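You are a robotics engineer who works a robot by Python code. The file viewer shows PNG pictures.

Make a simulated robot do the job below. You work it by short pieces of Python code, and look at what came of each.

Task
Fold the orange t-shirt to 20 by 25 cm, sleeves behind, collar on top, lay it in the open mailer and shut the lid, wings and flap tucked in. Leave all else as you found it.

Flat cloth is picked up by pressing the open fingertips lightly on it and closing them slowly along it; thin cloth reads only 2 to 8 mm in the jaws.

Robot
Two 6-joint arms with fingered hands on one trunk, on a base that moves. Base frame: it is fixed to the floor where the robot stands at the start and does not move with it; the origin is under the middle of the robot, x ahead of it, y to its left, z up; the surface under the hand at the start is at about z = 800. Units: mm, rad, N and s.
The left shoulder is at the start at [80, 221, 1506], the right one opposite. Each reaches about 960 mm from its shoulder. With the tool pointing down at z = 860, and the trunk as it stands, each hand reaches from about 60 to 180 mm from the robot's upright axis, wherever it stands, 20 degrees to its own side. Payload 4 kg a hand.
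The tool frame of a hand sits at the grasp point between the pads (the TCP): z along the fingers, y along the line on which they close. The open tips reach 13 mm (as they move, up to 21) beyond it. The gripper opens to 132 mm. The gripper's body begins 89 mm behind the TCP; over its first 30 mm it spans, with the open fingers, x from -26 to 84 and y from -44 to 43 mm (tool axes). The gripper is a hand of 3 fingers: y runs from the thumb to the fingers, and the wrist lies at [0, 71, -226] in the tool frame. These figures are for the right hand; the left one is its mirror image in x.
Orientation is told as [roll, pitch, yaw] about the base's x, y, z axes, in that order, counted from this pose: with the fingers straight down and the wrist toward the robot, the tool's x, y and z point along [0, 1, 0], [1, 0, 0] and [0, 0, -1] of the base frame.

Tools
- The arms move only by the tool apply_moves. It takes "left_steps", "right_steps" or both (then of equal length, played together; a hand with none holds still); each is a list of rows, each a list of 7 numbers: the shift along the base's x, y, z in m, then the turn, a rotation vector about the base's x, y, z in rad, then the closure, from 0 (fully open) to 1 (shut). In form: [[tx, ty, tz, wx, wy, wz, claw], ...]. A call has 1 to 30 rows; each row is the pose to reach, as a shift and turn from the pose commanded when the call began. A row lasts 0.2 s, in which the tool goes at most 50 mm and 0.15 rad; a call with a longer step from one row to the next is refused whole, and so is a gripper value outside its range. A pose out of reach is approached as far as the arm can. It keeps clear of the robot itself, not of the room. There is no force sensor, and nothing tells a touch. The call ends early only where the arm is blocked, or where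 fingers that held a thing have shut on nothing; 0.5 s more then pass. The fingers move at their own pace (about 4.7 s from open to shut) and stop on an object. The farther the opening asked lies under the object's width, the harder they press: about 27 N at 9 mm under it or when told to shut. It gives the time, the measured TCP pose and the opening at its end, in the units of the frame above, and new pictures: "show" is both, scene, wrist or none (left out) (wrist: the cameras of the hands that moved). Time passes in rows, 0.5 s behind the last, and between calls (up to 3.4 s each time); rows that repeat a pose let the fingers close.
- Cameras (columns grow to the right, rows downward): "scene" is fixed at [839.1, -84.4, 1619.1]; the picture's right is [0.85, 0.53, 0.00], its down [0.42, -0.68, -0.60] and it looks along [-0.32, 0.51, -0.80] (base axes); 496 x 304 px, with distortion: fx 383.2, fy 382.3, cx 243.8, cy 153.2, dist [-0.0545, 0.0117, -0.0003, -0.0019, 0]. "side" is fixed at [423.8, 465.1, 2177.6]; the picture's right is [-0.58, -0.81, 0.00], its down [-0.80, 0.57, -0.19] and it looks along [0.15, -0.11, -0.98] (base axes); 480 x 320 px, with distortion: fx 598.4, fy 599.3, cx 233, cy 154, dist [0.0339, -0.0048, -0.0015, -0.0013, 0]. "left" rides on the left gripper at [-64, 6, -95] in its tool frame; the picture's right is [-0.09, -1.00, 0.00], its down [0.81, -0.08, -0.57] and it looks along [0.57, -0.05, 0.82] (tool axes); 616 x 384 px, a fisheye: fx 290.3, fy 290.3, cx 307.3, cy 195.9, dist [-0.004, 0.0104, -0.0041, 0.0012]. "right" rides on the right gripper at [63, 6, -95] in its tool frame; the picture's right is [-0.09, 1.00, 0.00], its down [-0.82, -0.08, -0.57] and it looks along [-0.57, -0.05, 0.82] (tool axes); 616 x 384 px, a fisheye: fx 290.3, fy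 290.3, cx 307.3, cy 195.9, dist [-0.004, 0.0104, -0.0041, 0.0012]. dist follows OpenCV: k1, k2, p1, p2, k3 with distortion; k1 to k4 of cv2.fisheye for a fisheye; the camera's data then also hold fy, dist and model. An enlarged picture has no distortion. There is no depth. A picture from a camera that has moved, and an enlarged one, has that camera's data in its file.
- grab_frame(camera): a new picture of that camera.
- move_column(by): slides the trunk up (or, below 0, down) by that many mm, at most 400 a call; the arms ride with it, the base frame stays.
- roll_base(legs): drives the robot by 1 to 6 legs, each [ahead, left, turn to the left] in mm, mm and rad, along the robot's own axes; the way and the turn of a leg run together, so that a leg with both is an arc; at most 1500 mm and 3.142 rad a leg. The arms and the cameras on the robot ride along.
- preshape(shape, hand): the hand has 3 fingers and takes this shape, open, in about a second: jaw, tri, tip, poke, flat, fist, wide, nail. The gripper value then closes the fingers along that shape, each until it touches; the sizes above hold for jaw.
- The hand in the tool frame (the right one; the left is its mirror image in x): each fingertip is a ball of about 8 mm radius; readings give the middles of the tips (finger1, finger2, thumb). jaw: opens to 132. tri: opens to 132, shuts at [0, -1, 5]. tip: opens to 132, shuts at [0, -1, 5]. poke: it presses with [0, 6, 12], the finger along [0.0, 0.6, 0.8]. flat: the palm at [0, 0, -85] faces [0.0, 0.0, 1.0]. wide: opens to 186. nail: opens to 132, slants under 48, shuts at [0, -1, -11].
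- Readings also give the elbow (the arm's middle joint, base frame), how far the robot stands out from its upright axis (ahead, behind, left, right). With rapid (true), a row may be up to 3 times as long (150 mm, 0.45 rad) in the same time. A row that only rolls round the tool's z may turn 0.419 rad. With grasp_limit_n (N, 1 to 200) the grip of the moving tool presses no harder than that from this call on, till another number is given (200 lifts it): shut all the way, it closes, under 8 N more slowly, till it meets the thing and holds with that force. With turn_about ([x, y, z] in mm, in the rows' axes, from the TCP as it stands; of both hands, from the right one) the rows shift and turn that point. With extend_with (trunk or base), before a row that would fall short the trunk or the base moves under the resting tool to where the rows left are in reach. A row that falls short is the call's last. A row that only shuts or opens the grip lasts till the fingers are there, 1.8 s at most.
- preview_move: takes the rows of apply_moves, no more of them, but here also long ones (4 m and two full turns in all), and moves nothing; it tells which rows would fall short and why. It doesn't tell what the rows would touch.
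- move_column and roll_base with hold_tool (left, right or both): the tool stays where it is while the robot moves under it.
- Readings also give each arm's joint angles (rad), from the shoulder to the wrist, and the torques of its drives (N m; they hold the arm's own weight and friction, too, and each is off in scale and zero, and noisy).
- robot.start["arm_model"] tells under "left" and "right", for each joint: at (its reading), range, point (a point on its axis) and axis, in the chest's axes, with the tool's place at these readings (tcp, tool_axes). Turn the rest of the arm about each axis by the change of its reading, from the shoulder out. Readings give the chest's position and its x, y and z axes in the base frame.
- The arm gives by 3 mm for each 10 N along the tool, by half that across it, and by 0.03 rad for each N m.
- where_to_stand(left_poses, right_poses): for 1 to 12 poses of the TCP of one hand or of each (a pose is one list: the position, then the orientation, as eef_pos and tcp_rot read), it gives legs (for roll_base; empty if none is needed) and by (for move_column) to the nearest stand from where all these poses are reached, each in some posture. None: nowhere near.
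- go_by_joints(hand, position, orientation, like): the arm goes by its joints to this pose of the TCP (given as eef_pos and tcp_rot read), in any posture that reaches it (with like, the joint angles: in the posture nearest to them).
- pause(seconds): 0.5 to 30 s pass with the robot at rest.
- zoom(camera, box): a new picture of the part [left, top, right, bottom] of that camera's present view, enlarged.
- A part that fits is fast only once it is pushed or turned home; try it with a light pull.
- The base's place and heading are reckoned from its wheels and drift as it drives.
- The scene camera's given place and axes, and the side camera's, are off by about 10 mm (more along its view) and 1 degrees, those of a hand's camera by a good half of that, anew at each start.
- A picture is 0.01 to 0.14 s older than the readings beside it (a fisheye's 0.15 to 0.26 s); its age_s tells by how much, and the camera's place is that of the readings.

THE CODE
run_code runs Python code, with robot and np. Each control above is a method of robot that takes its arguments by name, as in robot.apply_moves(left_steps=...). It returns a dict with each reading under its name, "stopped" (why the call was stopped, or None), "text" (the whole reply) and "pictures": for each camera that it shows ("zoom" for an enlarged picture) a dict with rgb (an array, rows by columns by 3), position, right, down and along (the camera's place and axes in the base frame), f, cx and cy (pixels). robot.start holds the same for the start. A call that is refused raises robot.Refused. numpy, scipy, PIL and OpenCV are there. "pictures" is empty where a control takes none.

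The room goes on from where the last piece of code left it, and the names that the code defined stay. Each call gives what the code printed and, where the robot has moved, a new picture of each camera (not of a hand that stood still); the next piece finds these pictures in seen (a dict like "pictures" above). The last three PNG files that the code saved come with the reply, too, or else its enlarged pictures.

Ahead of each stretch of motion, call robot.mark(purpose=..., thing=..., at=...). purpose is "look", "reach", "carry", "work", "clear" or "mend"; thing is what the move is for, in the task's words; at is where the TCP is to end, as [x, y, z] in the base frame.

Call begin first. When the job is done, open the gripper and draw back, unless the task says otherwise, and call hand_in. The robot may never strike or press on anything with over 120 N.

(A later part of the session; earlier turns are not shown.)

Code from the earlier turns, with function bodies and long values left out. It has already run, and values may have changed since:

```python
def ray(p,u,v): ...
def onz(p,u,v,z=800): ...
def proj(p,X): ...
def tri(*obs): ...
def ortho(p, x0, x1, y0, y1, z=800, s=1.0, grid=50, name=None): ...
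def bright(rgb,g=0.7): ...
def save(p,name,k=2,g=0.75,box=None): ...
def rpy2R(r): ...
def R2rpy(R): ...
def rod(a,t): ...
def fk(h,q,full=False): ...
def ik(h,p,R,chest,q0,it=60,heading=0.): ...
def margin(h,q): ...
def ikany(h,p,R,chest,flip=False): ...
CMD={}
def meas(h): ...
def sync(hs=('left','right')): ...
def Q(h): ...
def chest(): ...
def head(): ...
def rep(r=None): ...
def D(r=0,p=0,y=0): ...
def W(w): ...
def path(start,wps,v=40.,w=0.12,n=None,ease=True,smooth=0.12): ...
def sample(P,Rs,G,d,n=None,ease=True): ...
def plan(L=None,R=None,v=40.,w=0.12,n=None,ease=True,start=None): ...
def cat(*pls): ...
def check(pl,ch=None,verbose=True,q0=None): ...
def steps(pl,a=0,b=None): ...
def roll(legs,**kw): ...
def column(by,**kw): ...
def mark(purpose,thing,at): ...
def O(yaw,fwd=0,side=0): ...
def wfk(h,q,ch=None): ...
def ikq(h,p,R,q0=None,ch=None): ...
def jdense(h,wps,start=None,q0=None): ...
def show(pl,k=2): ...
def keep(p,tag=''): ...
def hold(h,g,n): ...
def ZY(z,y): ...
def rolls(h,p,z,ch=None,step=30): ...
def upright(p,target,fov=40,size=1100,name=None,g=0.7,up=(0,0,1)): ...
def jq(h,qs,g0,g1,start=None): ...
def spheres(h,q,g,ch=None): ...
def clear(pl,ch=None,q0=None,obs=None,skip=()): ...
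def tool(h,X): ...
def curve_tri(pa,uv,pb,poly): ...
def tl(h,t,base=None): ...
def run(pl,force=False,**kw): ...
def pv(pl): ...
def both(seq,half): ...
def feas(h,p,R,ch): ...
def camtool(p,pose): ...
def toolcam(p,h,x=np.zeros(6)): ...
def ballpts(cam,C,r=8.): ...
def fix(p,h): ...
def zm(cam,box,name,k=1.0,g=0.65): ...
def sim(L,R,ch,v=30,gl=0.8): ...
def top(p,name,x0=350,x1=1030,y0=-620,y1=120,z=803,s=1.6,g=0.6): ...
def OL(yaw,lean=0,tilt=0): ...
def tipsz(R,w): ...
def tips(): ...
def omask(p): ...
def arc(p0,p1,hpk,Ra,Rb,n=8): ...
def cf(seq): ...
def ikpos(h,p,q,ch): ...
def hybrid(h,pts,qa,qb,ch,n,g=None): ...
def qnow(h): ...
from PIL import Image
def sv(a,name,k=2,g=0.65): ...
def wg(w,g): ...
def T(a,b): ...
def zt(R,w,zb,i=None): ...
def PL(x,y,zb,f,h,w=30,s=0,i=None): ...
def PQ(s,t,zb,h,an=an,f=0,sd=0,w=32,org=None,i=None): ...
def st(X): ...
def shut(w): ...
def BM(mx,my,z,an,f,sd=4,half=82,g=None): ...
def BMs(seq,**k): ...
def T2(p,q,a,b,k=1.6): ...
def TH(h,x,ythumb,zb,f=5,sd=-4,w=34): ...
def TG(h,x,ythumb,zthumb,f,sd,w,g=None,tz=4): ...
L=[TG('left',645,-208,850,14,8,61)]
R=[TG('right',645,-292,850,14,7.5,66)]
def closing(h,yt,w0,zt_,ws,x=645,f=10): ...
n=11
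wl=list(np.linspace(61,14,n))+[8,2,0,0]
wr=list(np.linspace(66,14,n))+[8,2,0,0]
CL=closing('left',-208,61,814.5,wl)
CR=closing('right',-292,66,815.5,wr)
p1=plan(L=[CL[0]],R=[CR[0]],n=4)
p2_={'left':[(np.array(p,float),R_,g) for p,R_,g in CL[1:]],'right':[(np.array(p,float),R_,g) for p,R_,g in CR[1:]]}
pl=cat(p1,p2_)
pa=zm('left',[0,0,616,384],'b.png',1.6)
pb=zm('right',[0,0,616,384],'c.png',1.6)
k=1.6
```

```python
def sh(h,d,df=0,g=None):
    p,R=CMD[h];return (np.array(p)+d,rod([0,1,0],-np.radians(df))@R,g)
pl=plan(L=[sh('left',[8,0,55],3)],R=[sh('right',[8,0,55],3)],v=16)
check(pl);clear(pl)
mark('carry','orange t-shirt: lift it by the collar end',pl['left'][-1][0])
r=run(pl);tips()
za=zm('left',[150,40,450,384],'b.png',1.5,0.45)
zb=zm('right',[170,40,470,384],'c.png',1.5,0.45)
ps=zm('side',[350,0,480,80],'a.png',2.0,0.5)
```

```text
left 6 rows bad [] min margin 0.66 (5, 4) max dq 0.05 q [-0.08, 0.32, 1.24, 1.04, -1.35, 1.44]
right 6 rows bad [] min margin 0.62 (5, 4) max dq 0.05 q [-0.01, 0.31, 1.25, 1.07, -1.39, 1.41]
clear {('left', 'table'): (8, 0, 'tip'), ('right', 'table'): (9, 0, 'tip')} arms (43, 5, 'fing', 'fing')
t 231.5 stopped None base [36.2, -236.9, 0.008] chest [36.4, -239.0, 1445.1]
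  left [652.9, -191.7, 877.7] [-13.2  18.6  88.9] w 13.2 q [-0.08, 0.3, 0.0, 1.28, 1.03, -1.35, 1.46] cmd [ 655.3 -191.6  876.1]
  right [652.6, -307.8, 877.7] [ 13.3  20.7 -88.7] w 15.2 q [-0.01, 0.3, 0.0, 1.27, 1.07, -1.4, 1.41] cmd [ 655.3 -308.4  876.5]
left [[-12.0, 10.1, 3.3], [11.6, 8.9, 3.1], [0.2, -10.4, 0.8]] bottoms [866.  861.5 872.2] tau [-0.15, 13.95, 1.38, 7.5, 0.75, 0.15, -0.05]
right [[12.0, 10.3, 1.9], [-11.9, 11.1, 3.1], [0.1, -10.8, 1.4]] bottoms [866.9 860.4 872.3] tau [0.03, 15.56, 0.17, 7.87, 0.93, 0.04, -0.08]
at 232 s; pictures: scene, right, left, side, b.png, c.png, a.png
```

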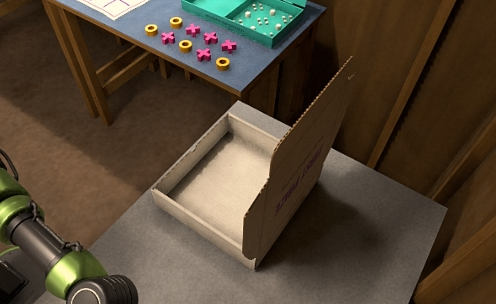

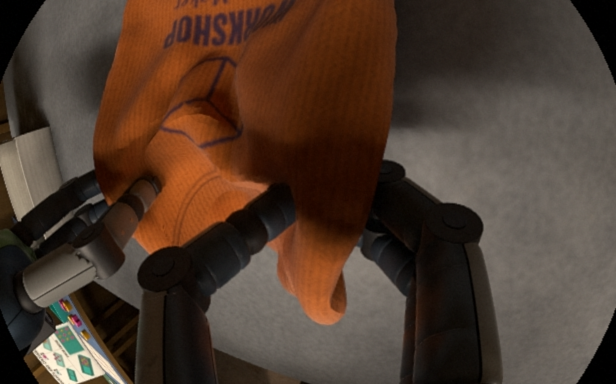

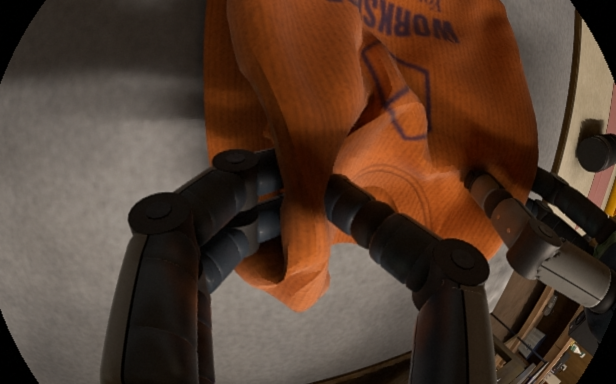

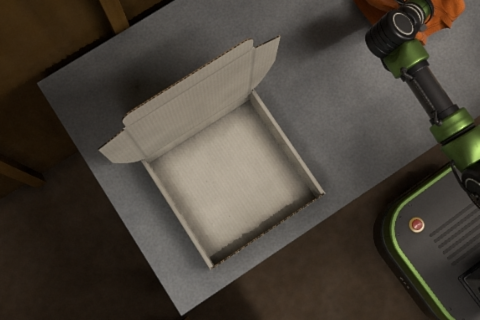

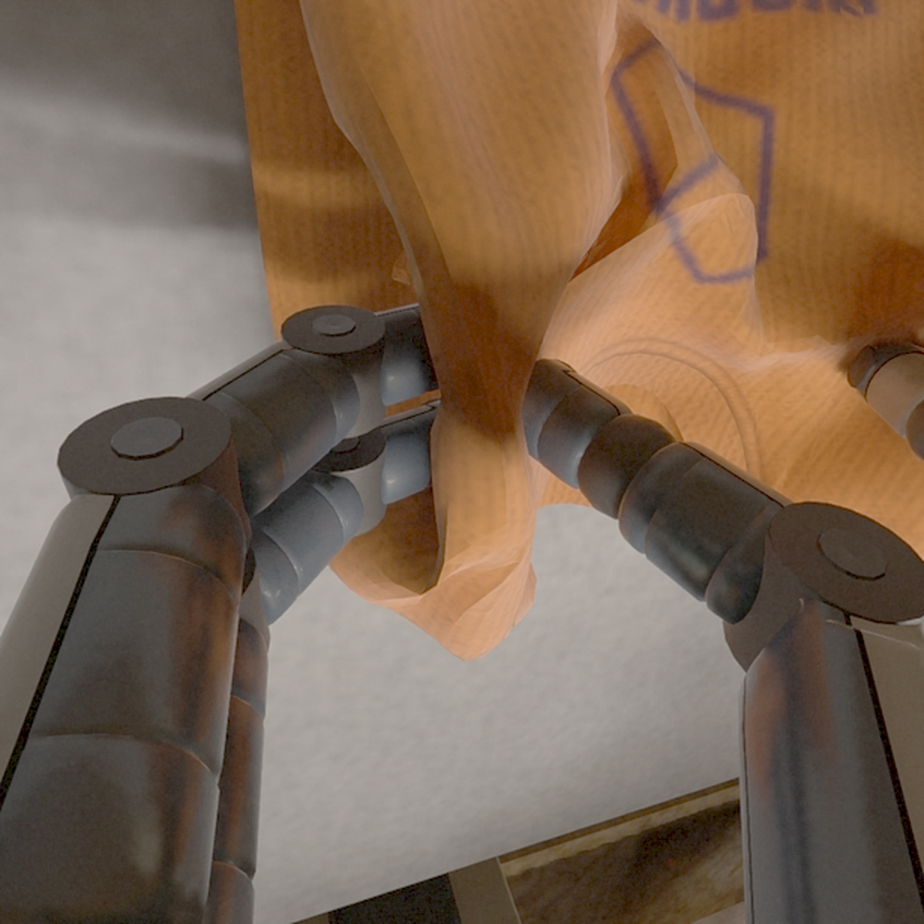

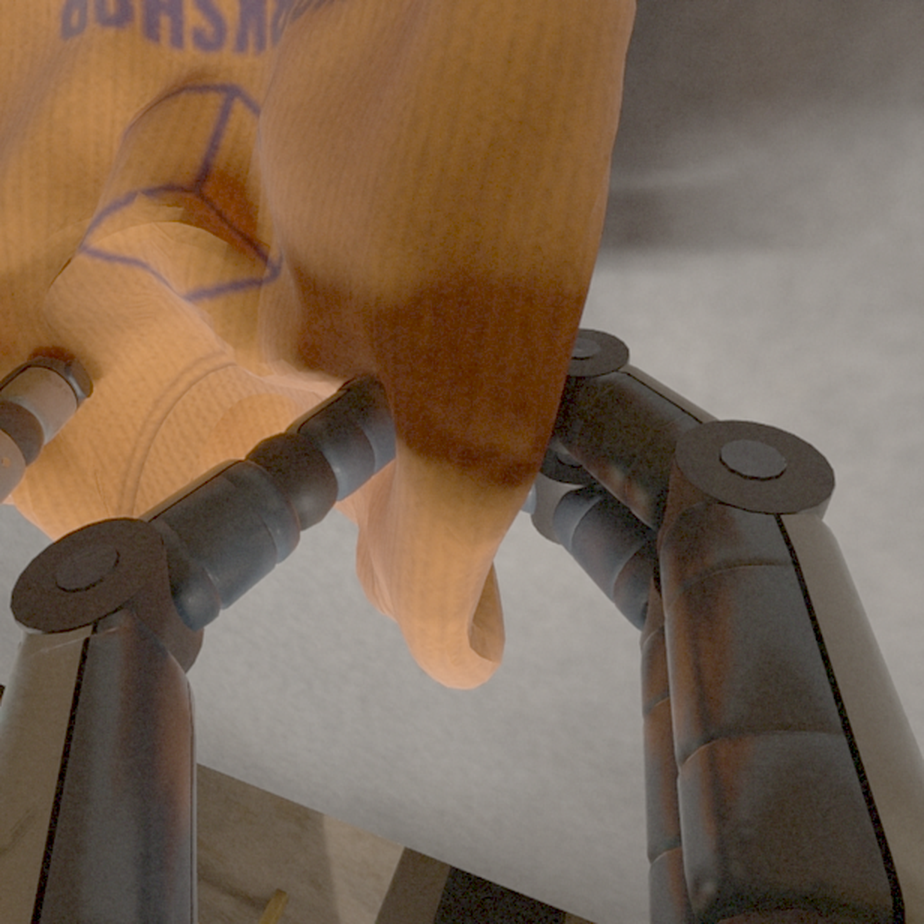

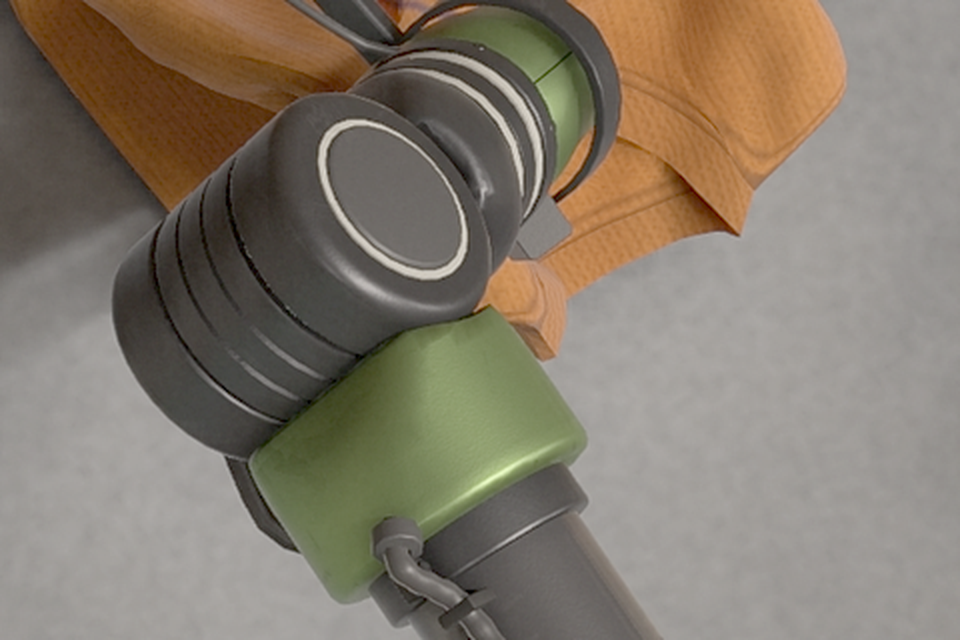

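```python
from PIL import ImageDraw
def overlay(p,name,lines,k,g=0.45):
    a=(255*(np.asarray(p['rgb'])/255.)**g).astype(np.uint8)
    im=Image.fromarray(a).resize((int(a.shape[1]*k),int(a.shape[0]*k)),Image.BICUBIC);d=ImageDraw.Draw(im)
    for col,P in lines:
        uv=[tuple(np.array(proj(p,np.array(X,float)))[:2]*k) for X in P]
        d.line(uv,fill=col,width=1)
        for q in uv: d.ellipse([q[0]-2,q[1]-2,q[0]+2,q[1]+2],fill=col)
    im.save(name)
ol=[[x,-151 if x>680 else -157,806] for x in (780,740,700,660,640,620,600)]+[[600,y,806] for y in (-200,-250,-300)]+[[x,-347,806] for x in (600,620,640,660,700,740,780)]
overlay(za,'b.png',[('cyan',ol)],1.5);overlay(zb,'c.png',[('cyan',ol)],1.5);overlay(ps,'a.png',[('cyan',[np.array(o)+[7,6,0] for o in ol])],2)
```

```text
Traceback (most recent call last):
  File "code126", line 11, in <module>
    overlay(za,'b.png',[('cyan',ol)],1.5);overlay(zb,'c.png',[('cyan',ol)],1.5);overlay(ps,'a.png',[('cyan',[np.array(o)+[7,6,0] for o in ol])],2)
    ~~~~~~~^^^^^^^^^^^^^^^^^^^^^^^^^^^^^^
  File "code126", line 7, in overlay
    d.line(uv,fill=col,width=1)
    ~~~~~~^^^^^^^^^^^^^^^^^^^^^
ValueError: incorrect coordinate type
at 232 s; pictures: none, as the robot has not moved
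```

```python
def overlay(p,name,lines,k,g=0.45):
    a=(255*(np.asarray(p['rgb'])/255.)**g).astype(np.uint8)
    im=Image.fromarray(a).resize((int(a.shape[1]*k),int(a.shape[0]*k)),Image.BICUBIC);d=ImageDraw.Draw(im)
    for col,P in lines:
        uv=[tuple(float(t) for t in np.ravel(proj(p,np.array(X,float)))[:2]*k) for X in P]
        if len(uv)>1: d.line(uv,fill=col,width=1)
        for q in uv: d.ellipse([q[0]-2,q[1]-2,q[0]+2,q[1]+2],fill=col)
    im.save(name)
overlay(za,'b.png',[('cyan',ol)],1.5);overlay(zb,'c.png',[('cyan',ol)],1.5);overlay(ps,'a.png',[('cyan',[np.array(o)+[7,6,0] for o in ol])],2)
```

```text
at 232 s; pictures: b.png, c.png, a.png
```

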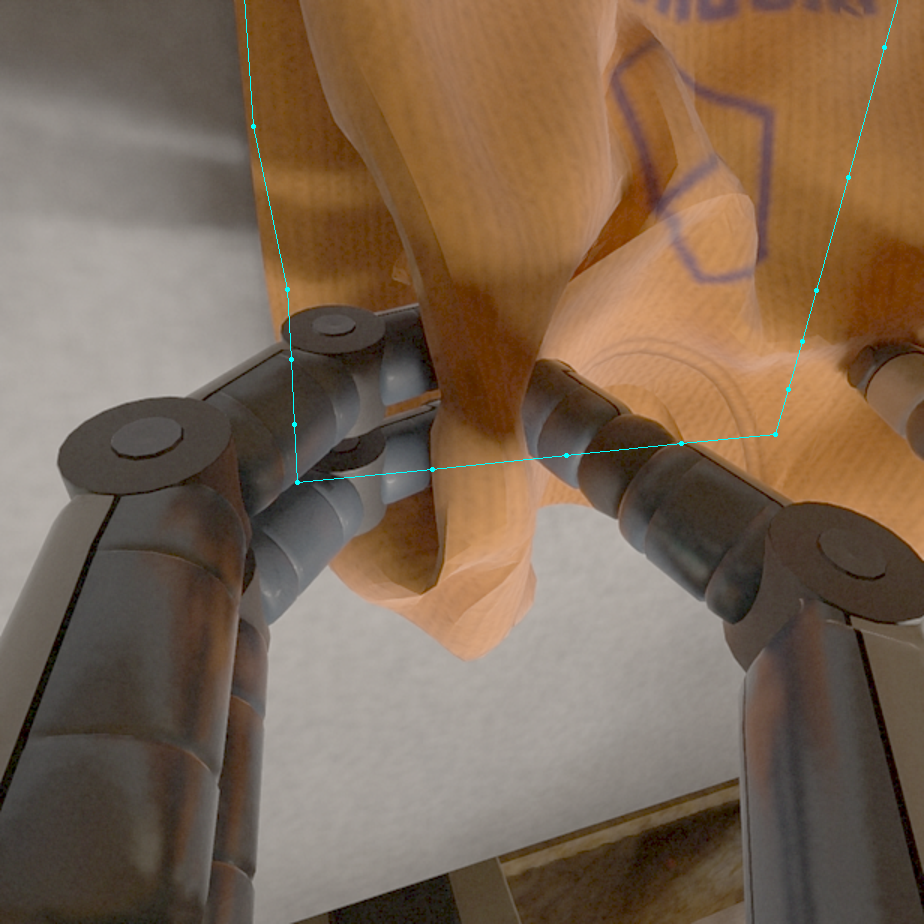

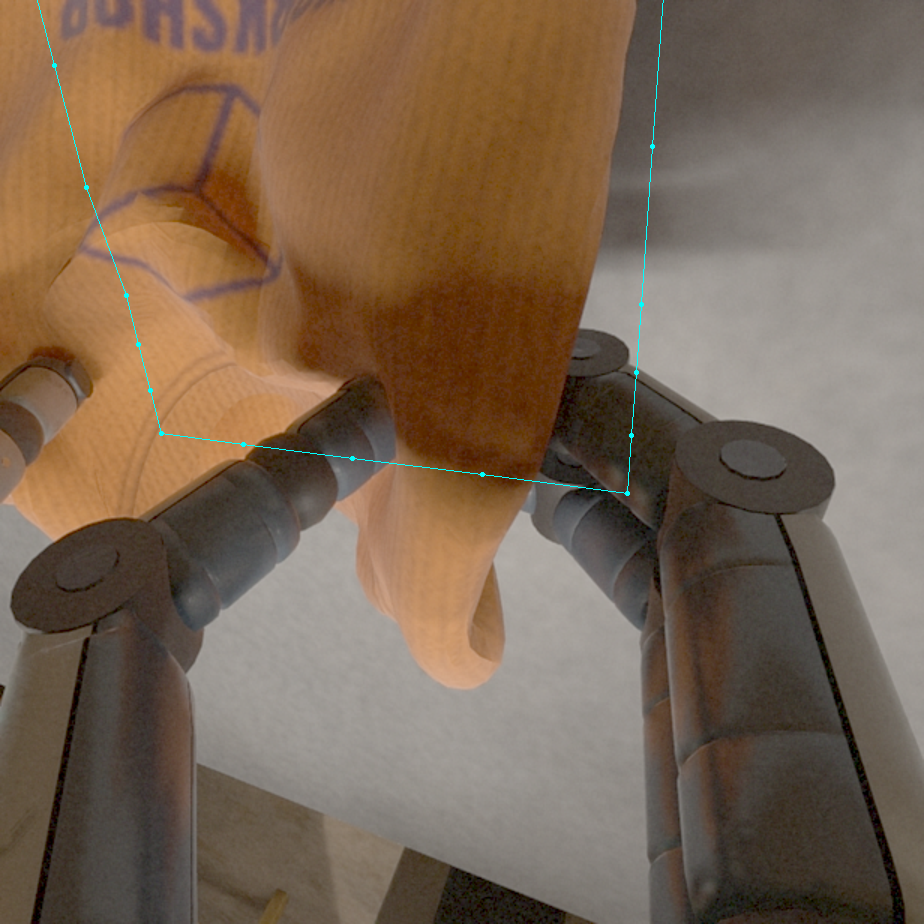

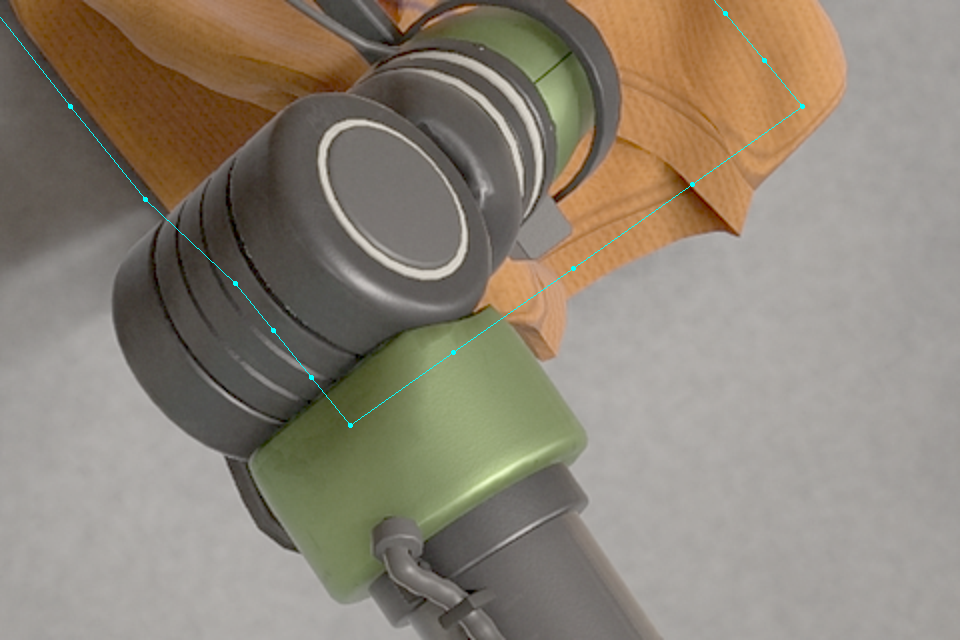

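```python
pl=plan(L=[sh('left',[18,0,50],3)],R=[sh('right',[18,0,50],3)],v=16)
check(pl);clear(pl)
r=run(pl)
za=zm('left',[100,0,450,384],'b.png',1.5,0.45)
zb=zm('right',[170,0,520,384],'c.png',1.5,0.45)
ps=zm('side',[350,0,480,80],'a.png',2.0,0.5)
overlay(za,'b.png',[('cyan',ol)],1.5);overlay(zb,'c.png',[('cyan',ol)],1.5);overlay(ps,'a.png',[('cyan',[np.array(o)+[7,6,0] for o in ol])],2)
```

```text
left 6 rows bad [] min margin 0.62 (5, 4) max dq 0.03 q [-0.07, 0.34, 1.35, 1.02, -1.39, 1.51]
right 6 rows bad [] min margin 0.58 (5, 4) max dq 0.03 q [-0.01, 0.33, 1.36, 1.06, -1.43, 1.48]
clear {('left', 'table'): (62, 0, 'tip'), ('right', 'table'): (63, 0, 'tip')} arms (43, 5, 'fing', 'fing')
t 233.2 stopped None base [36.2, -236.9, 0.008] chest [36.5, -239.0, 1445.0]
  left [670.8, -191.8, 926.8] [-16.4  18.6  87.9] w 13.2 q [-0.08, 0.32, 0.0, 1.39, 1.01, -1.39, 1.52] cmd [ 673.3 -191.6  926.1]
  right [670.3, -307.8, 927.3] [ 16.2  20.7 -88. ] w 15.2 q [-0.01, 0.31, 0.0, 1.39, 1.06, -1.44, 1.49] cmd [ 673.3 -308.4  926.5]
at 233 s; pictures: scene, right, left, side, b.png, c.png, a.png
```

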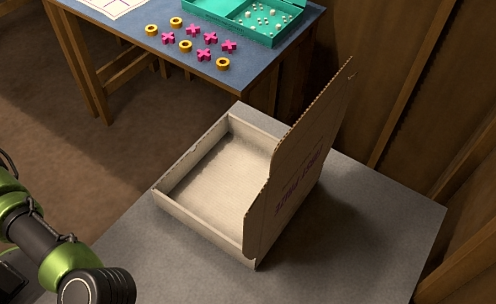

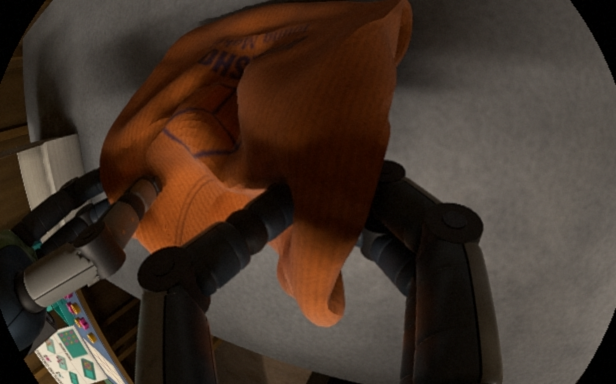

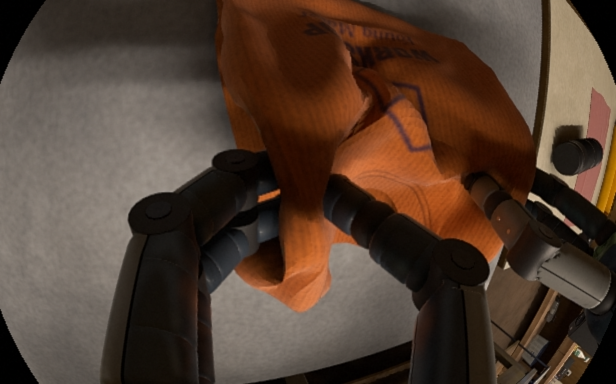

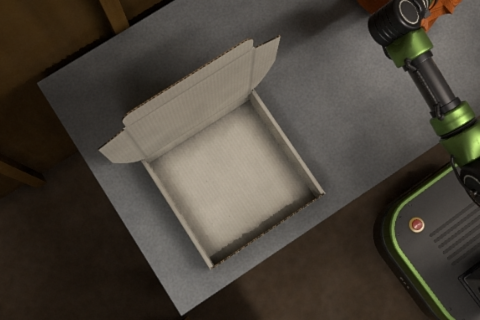

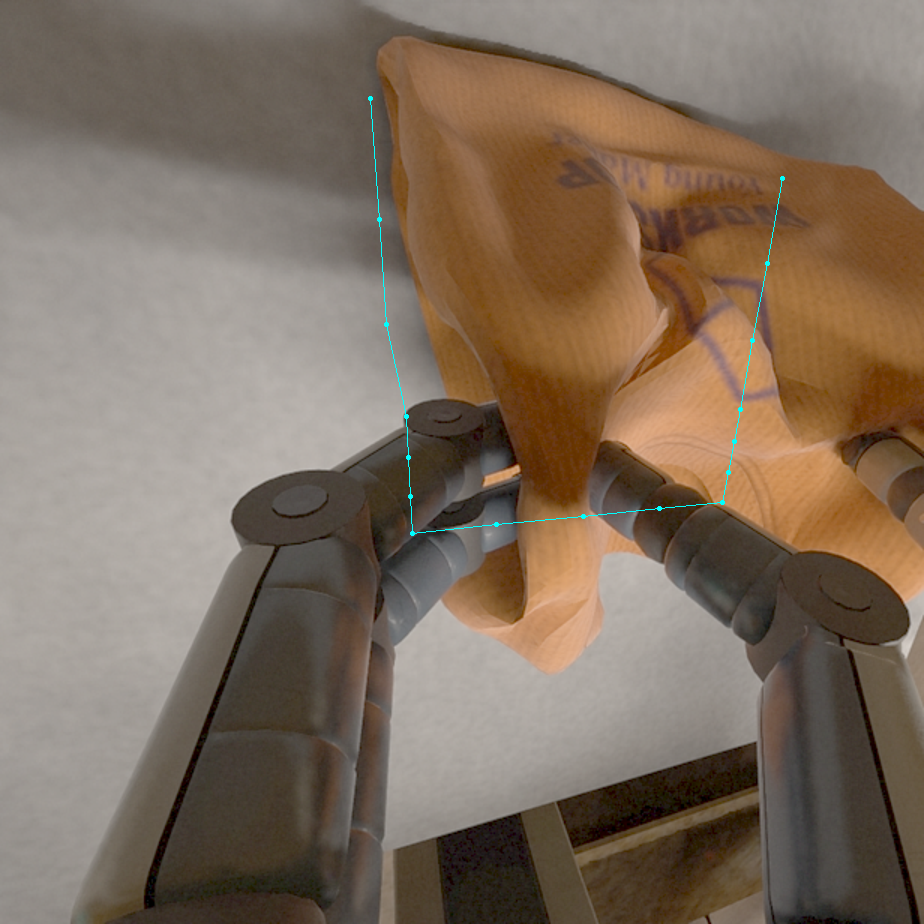

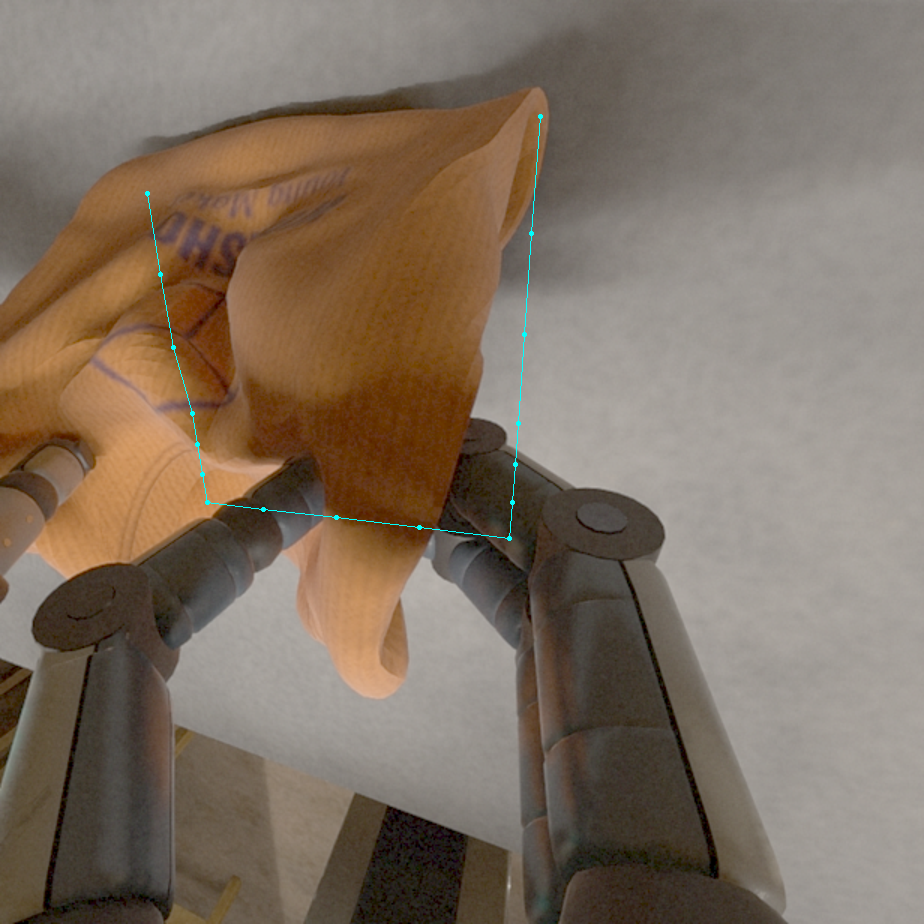

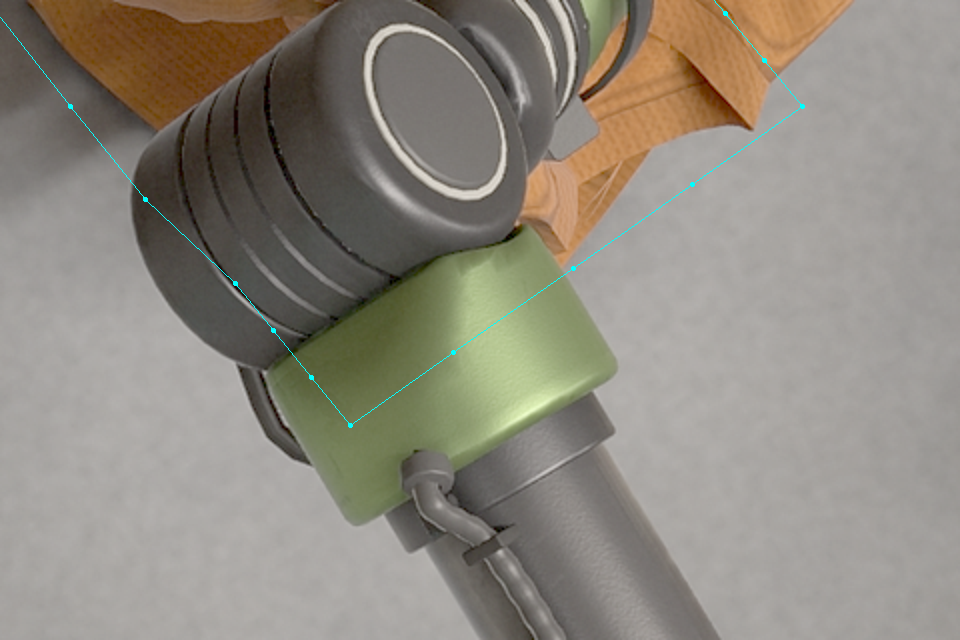

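```python
ka=1.5;ks=2.0
ps_c=dict(ps);ps_c['position']=np.array(ps['position'])-[7,6,0]
A=[(30,0),(62,48),(110,90),(157,128)]
for (uu,vv) in A: print('side',[np.round(onz(ps_c,uu/ks,vv/ks,z)[:2]).tolist() for z in (806,820,840)])
for (uu,vv) in ((392,150),(398,215),(420,300),(445,395)): print('left',[np.round(onz(za,uu/ka,vv/ka,z)[:2]).tolist() for z in (806,820,840)])
for (uu,vv) in ((565,264),(645,155)): print('hem side',[np.round(onz(ps_c,uu/ks,vv/ks,z)[:2]).tolist() for z in (806,840,880)])
z1=zm('side',[405,5,455,50],'a.png',2.0,0.5)
z2=zm('left',[200,120,310,260],'b.png',1.5,0.4)
```

```text
side [[777.0, -163.0], [774.0, -157.0], [768.0, -148.0]]
side [[758.0, -161.0], [754.0, -155.0], [749.0, -146.0]]
side [[737.0, -165.0], [734.0, -159.0], [729.0, -150.0]]
side [[717.0, -169.0], [714.0, -163.0], [710.0, -154.0]]
left [[765.0, -157.0], [761.0, -157.0], [756.0, -156.0]]
left [[742.0, -158.0], [740.0, -158.0], [737.0, -157.0]]
left [[711.0, -165.0], [711.0, -164.0], [711.0, -163.0]]
left [[670.0, -175.0], [672.0, -173.0], [676.0, -171.0]]
hem side [[603.0, -249.0], [598.0, -231.0], [593.0, -210.0]]
hem side [[617.0, -294.0], [612.0, -275.0], [606.0, -253.0]]
at 233 s; pictures: a.png, b.png
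```

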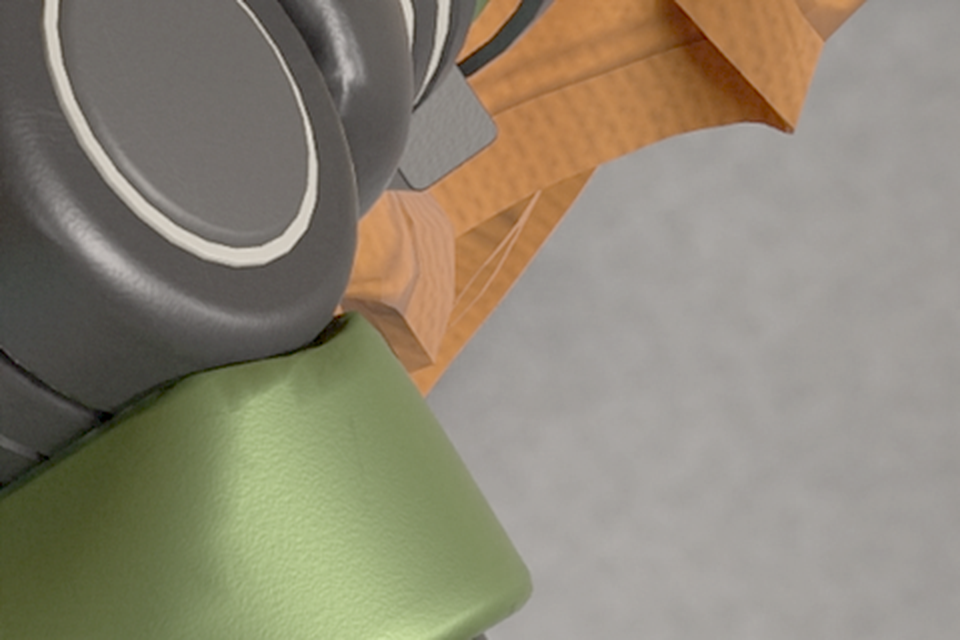

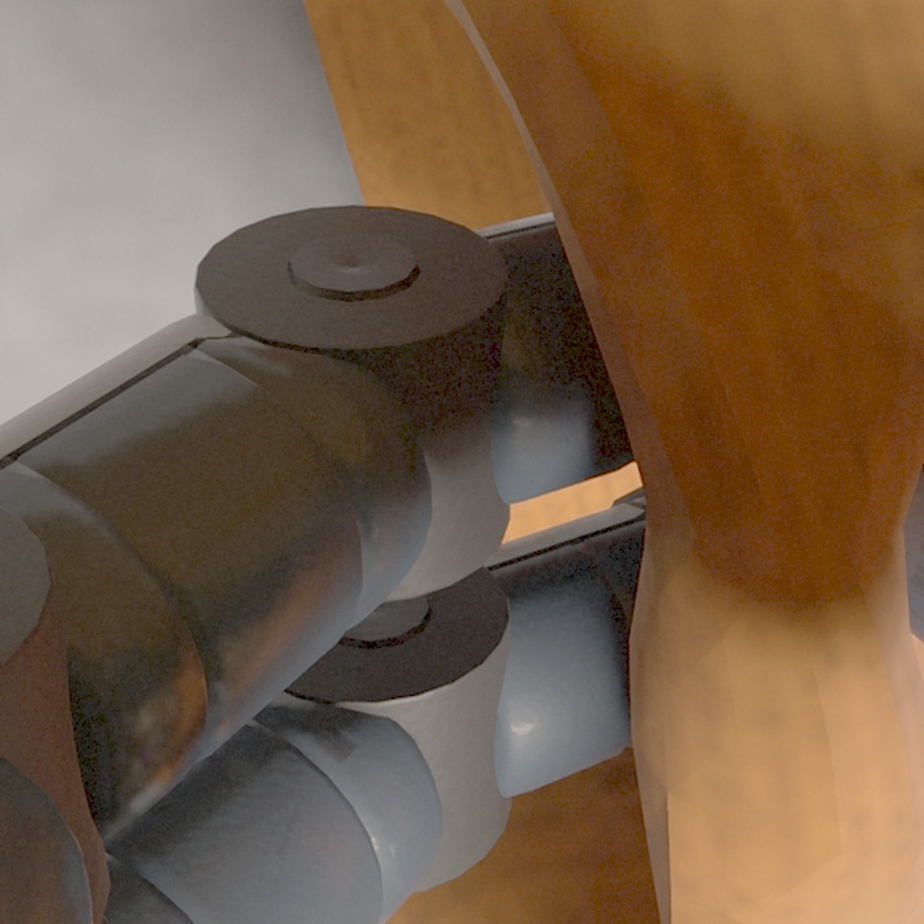

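```python
GL=CL[-1];GRt=CR[-1]
L=[sh('left',[-18,0,-50],-3),(np.array(GL[0])+[0,0,3],GL[1],None)]
R=[sh('right',[-18,0,-50],-3),(np.array(GRt[0])+[0,0,3],GRt[1],None)]
pl=plan(L=L,R=R,v=22);check(pl);clear(pl)
mark('mend','orange t-shirt: set down to catch the hem on the left',L[-1][0])
r=run(pl);tips()
za=zm('left',[100,0,450,384],'b.png',1.5,0.45)
ps=zm('side',[350,0,480,80],'a.png',2.0,0.5)
overlay(za,'b.png',[('cyan',ol)],1.5);overlay(ps,'a.png',[('cyan',[np.array(o)+[7,6,0] for o in ol])],2)
```

```text
left 7 rows bad [] min margin 0.62 (0, 4) max dq 0.08 q [-0.08, 0.36, 1.04, 1.07, -1.29, 1.34]
right 7 rows bad [] min margin 0.58 (0, 4) max dq 0.08 q [-0.01, 0.35, 1.04, 1.1, -1.34, 1.3]
clear {('left', 'table'): (7, 6, 'tip'), ('right', 'table'): (7, 6, 'tip')} arms (43, 6, 'fing', 'fing')
t 235.3 stopped None base [36.2, -236.9, 0.008] chest [36.0, -238.9, 1445.1]
  left [644.6, -191.8, 825.8] [-10.2  18.6  89.8] w 13.2 q [-0.08, 0.34, 0.0, 1.08, 1.06, -1.3, 1.36] cmd [ 647.3 -191.6  824.1]
  right [644.1, -308.1, 826.4] [ 10.4  20.7 -89.9] w 15.2 q [-0.01, 0.33, 0.0, 1.09, 1.09, -1.35, 1.31] cmd [ 647.3 -308.4  824.5]
left [[-12.0, 10.1, 3.3], [11.6, 8.9, 3.1], [0.2, -10.4, 0.8]] bottoms [813.5 810.1 820.3] tau [0.21, 15.11, 1.57, 6.42, 0.65, -0.14, 0.07]
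right [[12.0, 10.3, 1.9], [-11.9, 11.1, 3.1], [0.1, -10.8, 1.4]] bottoms [815.  809.6 820.9] tau [-0.02, 16.5, -0.83, 8.09, 0.75, 0.01, -0.09]
at 236 s; pictures: scene, right, left, side, b.png, a.png
```

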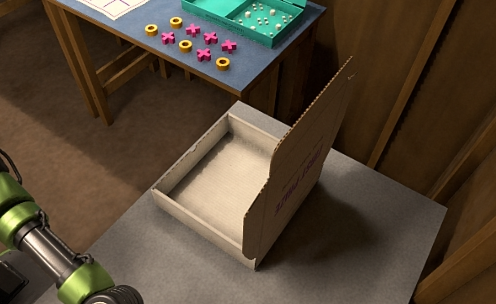

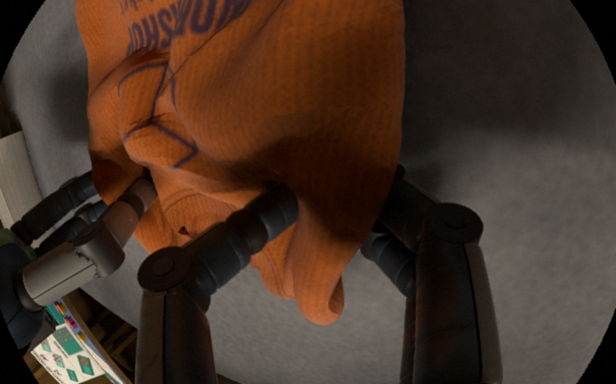

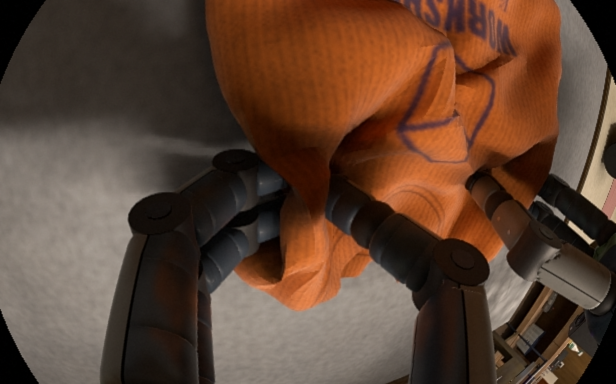

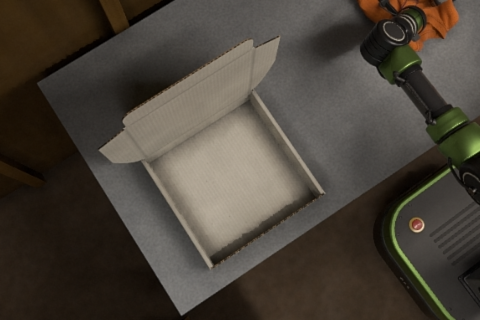

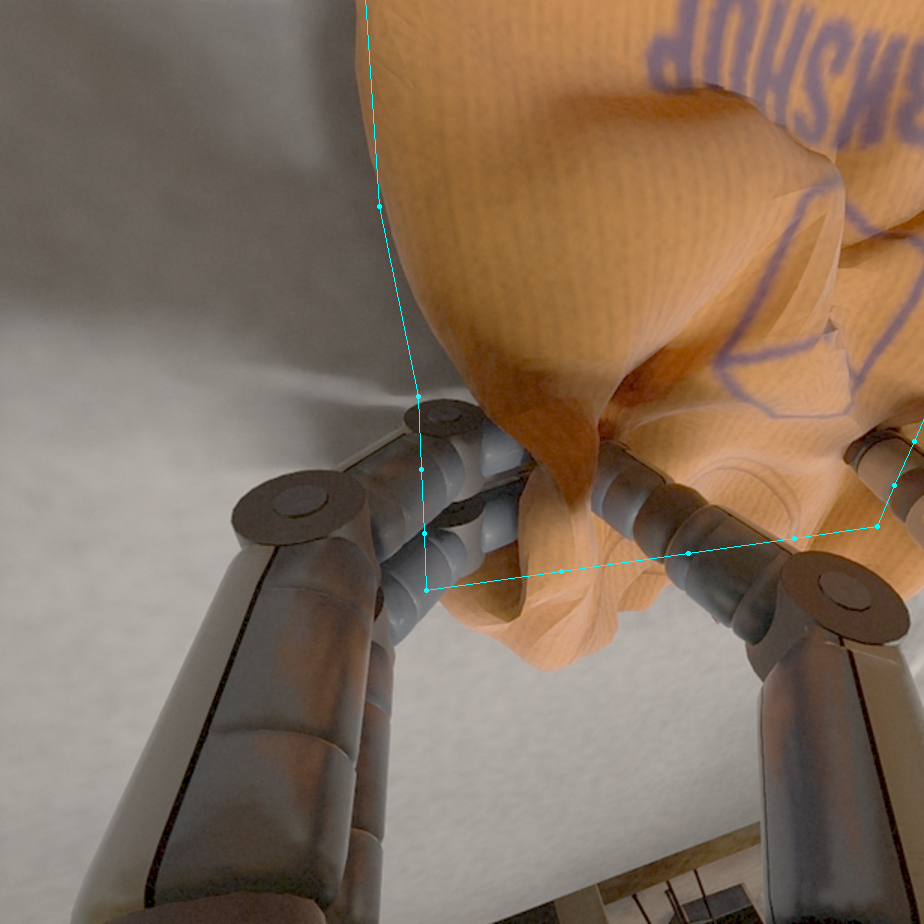

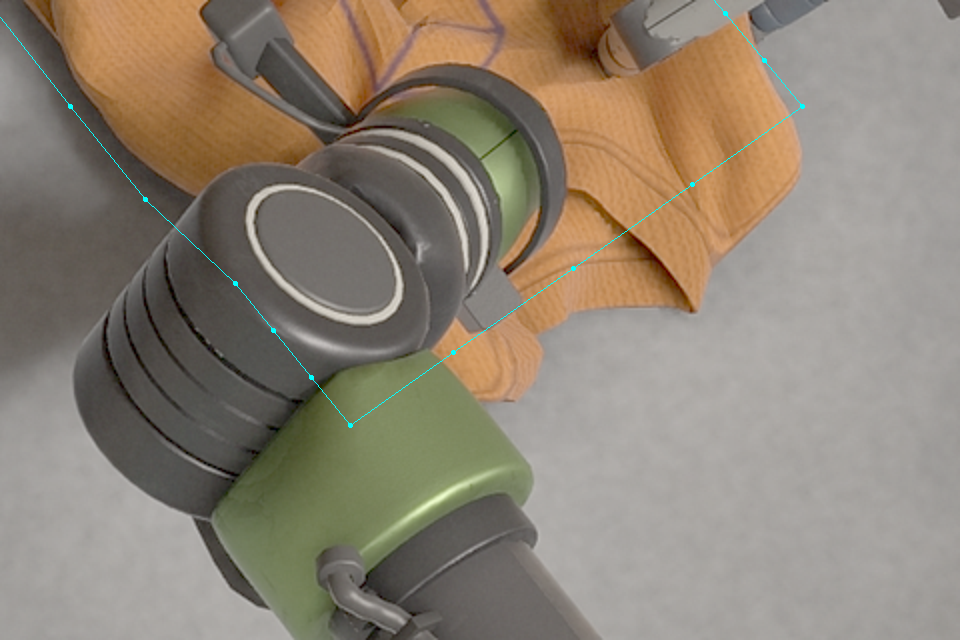

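```python
L=[sh('left',[-26,-30,36])];R=[sh('right',[-26,-32,6])]
pl=plan(L=L,R=R,v=14);check(pl);clear(pl)
mark('mend','orange t-shirt: pull the lower half flat again',L[-1][0])
r=run(pl)
za=zm('left',[100,0,450,384],'b.png',1.5,0.45)
zb=zm('right',[170,0,520,384],'c.png',1.5,0.45)
ps=zm('side',[350,0,480,80],'a.png',2.0,0.5)
overlay(za,'b.png',[('cyan',ol)],1.5);overlay(ps,'a.png',[('cyan',[np.array(o)+[7,6,0] for o in ol])],2)
```

```text
left 6 rows bad [] min margin 0.70 (5, 4) max dq 0.06 q [-0.14, 0.26, 1.28, 1.03, -1.31, 1.51]
right 6 rows bad [] min margin 0.58 (5, 4) max dq 0.04 q [0.06, 0.26, 1.19, 1.08, -1.43, 1.32]
clear {('left', 'table'): (10, 0, 'tip'), ('right', 'table'): (8, 0, 'tip')} arms (43, 0, 'fing', 'fing')
t 237.3 stopped None base [36.2, -236.9, 0.008] chest [36.0, -239.1, 1445.0]
  left [618.1, -221.4, 861.1] [-10.1  18.5  89.8] w 13.2 q [-0.14, 0.24, 0.0, 1.32, 1.02, -1.31, 1.52] cmd [ 621.3 -221.6  860.1]
  right [617.7, -339.8, 831.5] [ 10.4  20.6 -89.9] w 15.2 q [0.06, 0.24, 0.0, 1.22, 1.08, -1.43, 1.33] cmd [ 621.3 -340.4  830.5]
at 237 s; pictures: scene, right, left, side, c.png, b.png, a.png
```

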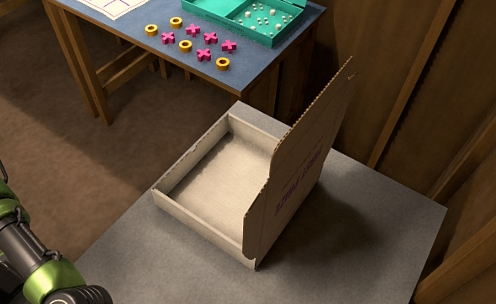

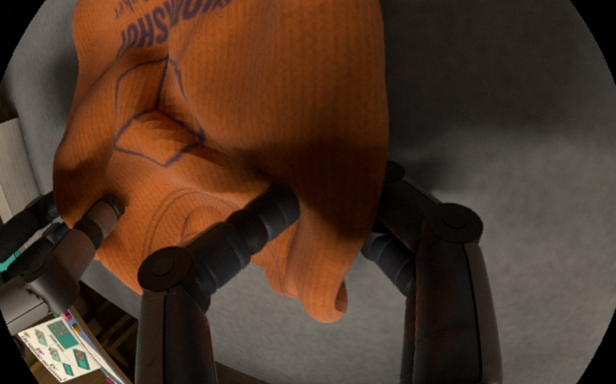

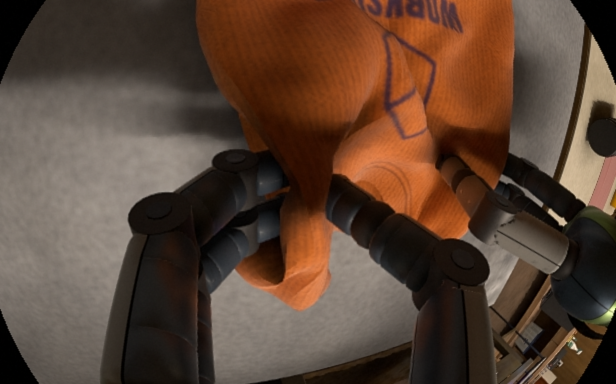

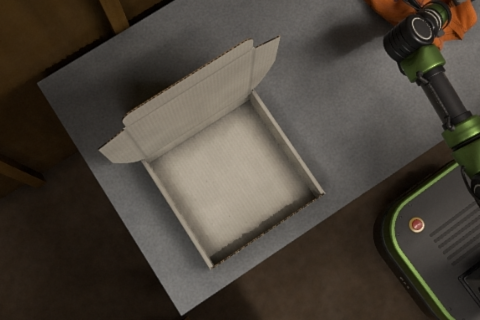

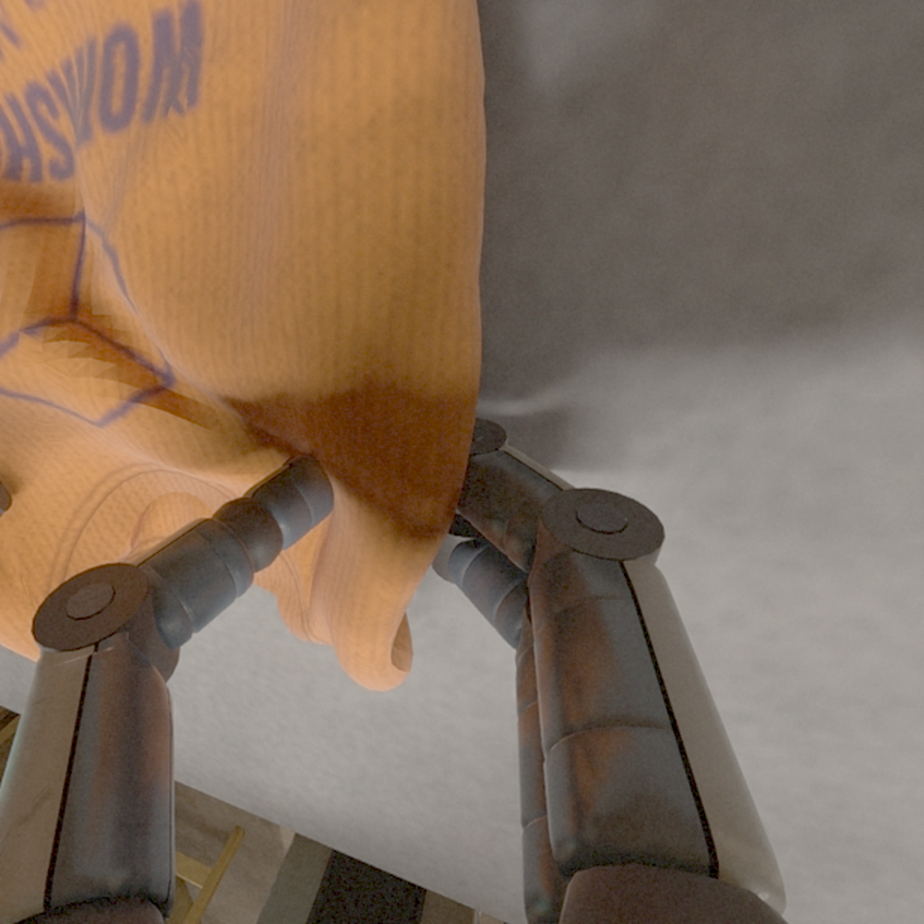

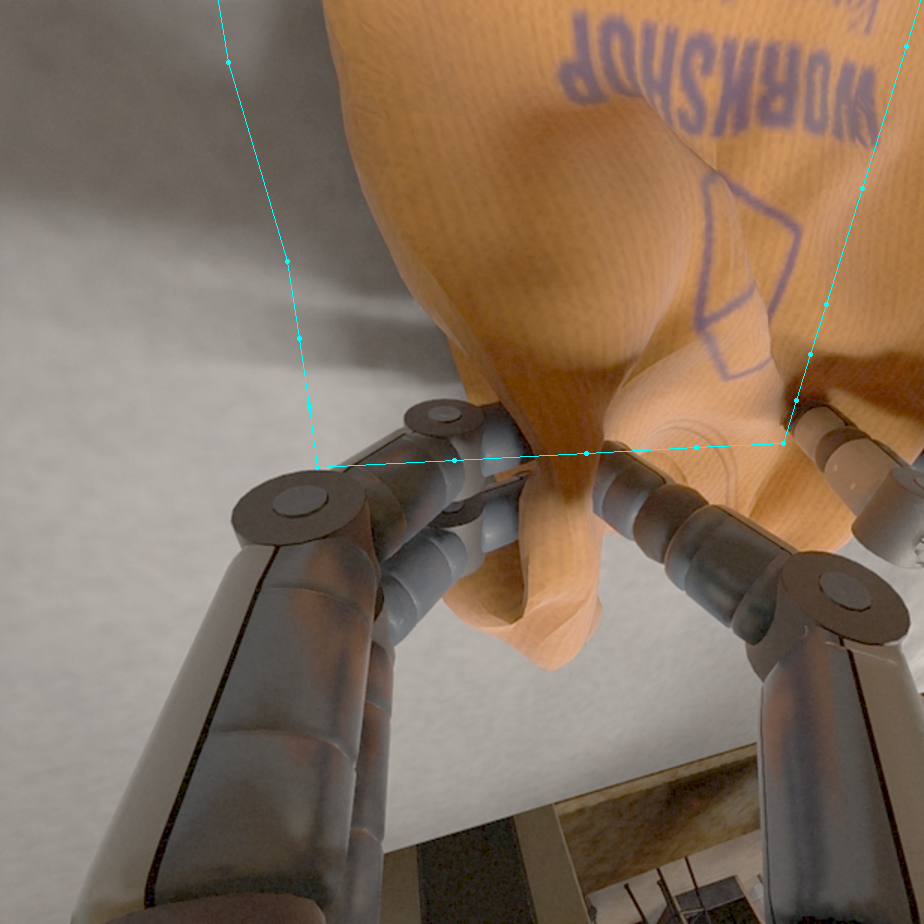

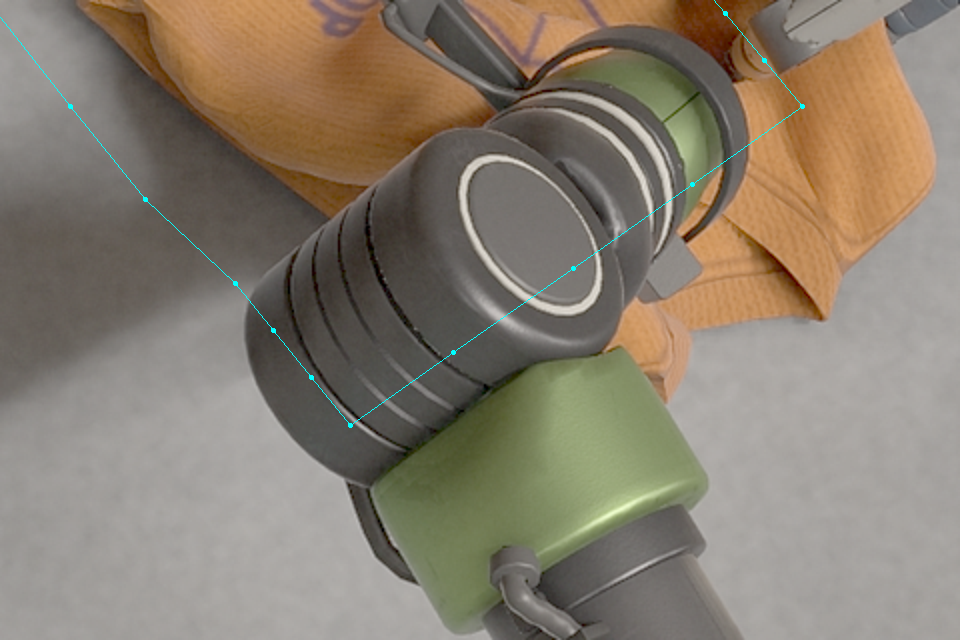

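```python
rep();tips()
ps_c=dict(ps);ps_c['position']=np.array(ps['position'])-[7,6,0]
for (uu,vv) in ((80,5),(130,62),(190,112),(260,165),(330,216)): print('side',[np.round(onz(ps_c,uu/2,vv/2,z)[:2]).tolist() for z in (806,815,825)])
for (uu,vv) in ((447,338),(457,370),(467,398)): print('left',[np.round(onz(za,uu/1.5,vv/1.5,z)[:2]).tolist() for z in (806,815,825)])
z2=zm('left',[200,90,320,260],'b.png',1.5,0.4)
pa=zm('left',[0,0,616,384],'a.png',1.6,0.55)
pb=zm('right',[0,0,616,384],'c.png',1.6,0.55)
```

```text
t 237.3 stopped None base [36.2, -236.9, 0.008] chest [36.0, -239.1, 1445.0]
  left [618.1, -221.4, 861.1] [-10.1  18.5  89.8] w 13.2 q [-0.14, 0.24, 0.0, 1.32, 1.02, -1.31, 1.52] cmd [ 621.3 -221.6  860.1]
  right [617.7, -339.8, 831.5] [ 10.4  20.6 -89.9] w 15.2 q [0.06, 0.24, 0.0, 1.22, 1.08, -1.43, 1.33] cmd [ 621.3 -340.4  830.5]
left [[-12.0, 10.1, 3.3], [11.6, 8.9, 3.1], [0.2, -10.4, 0.8]] bottoms [848.8 845.5 855.6] tau [0.23, 13.88, 1.28, 7.53, 0.95, -0.02, -0.02]
right [[12.0, 10.3, 1.9], [-11.9, 11.1, 3.1], [0.1, -10.8, 1.4]] bottoms [820.2 814.7 826. ] tau [0.44, 14.24, 0.09, 8.03, 0.72, -0.22, 0.06]
side [[766.0, -175.0], [764.0, -171.0], [761.0, -167.0]]
side [[741.0, -176.0], [739.0, -172.0], [736.0, -168.0]]
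side [[715.0, -182.0], [714.0, -177.0], [711.0, -173.0]]
side [[687.0, -189.0], [686.0, -185.0], [684.0, -180.0]]
side [[660.0, -197.0], [659.0, -192.0], [657.0, -187.0]]
left [[642.0, -198.0], [643.0, -197.0], [645.0, -196.0]]
left [[632.0, -201.0], [634.0, -200.0], [636.0, -198.0]]
left [[622.0, -204.0], [625.0, -203.0], [628.0, -201.0]]
at 237 s; pictures: b.png, a.png, c.png
```

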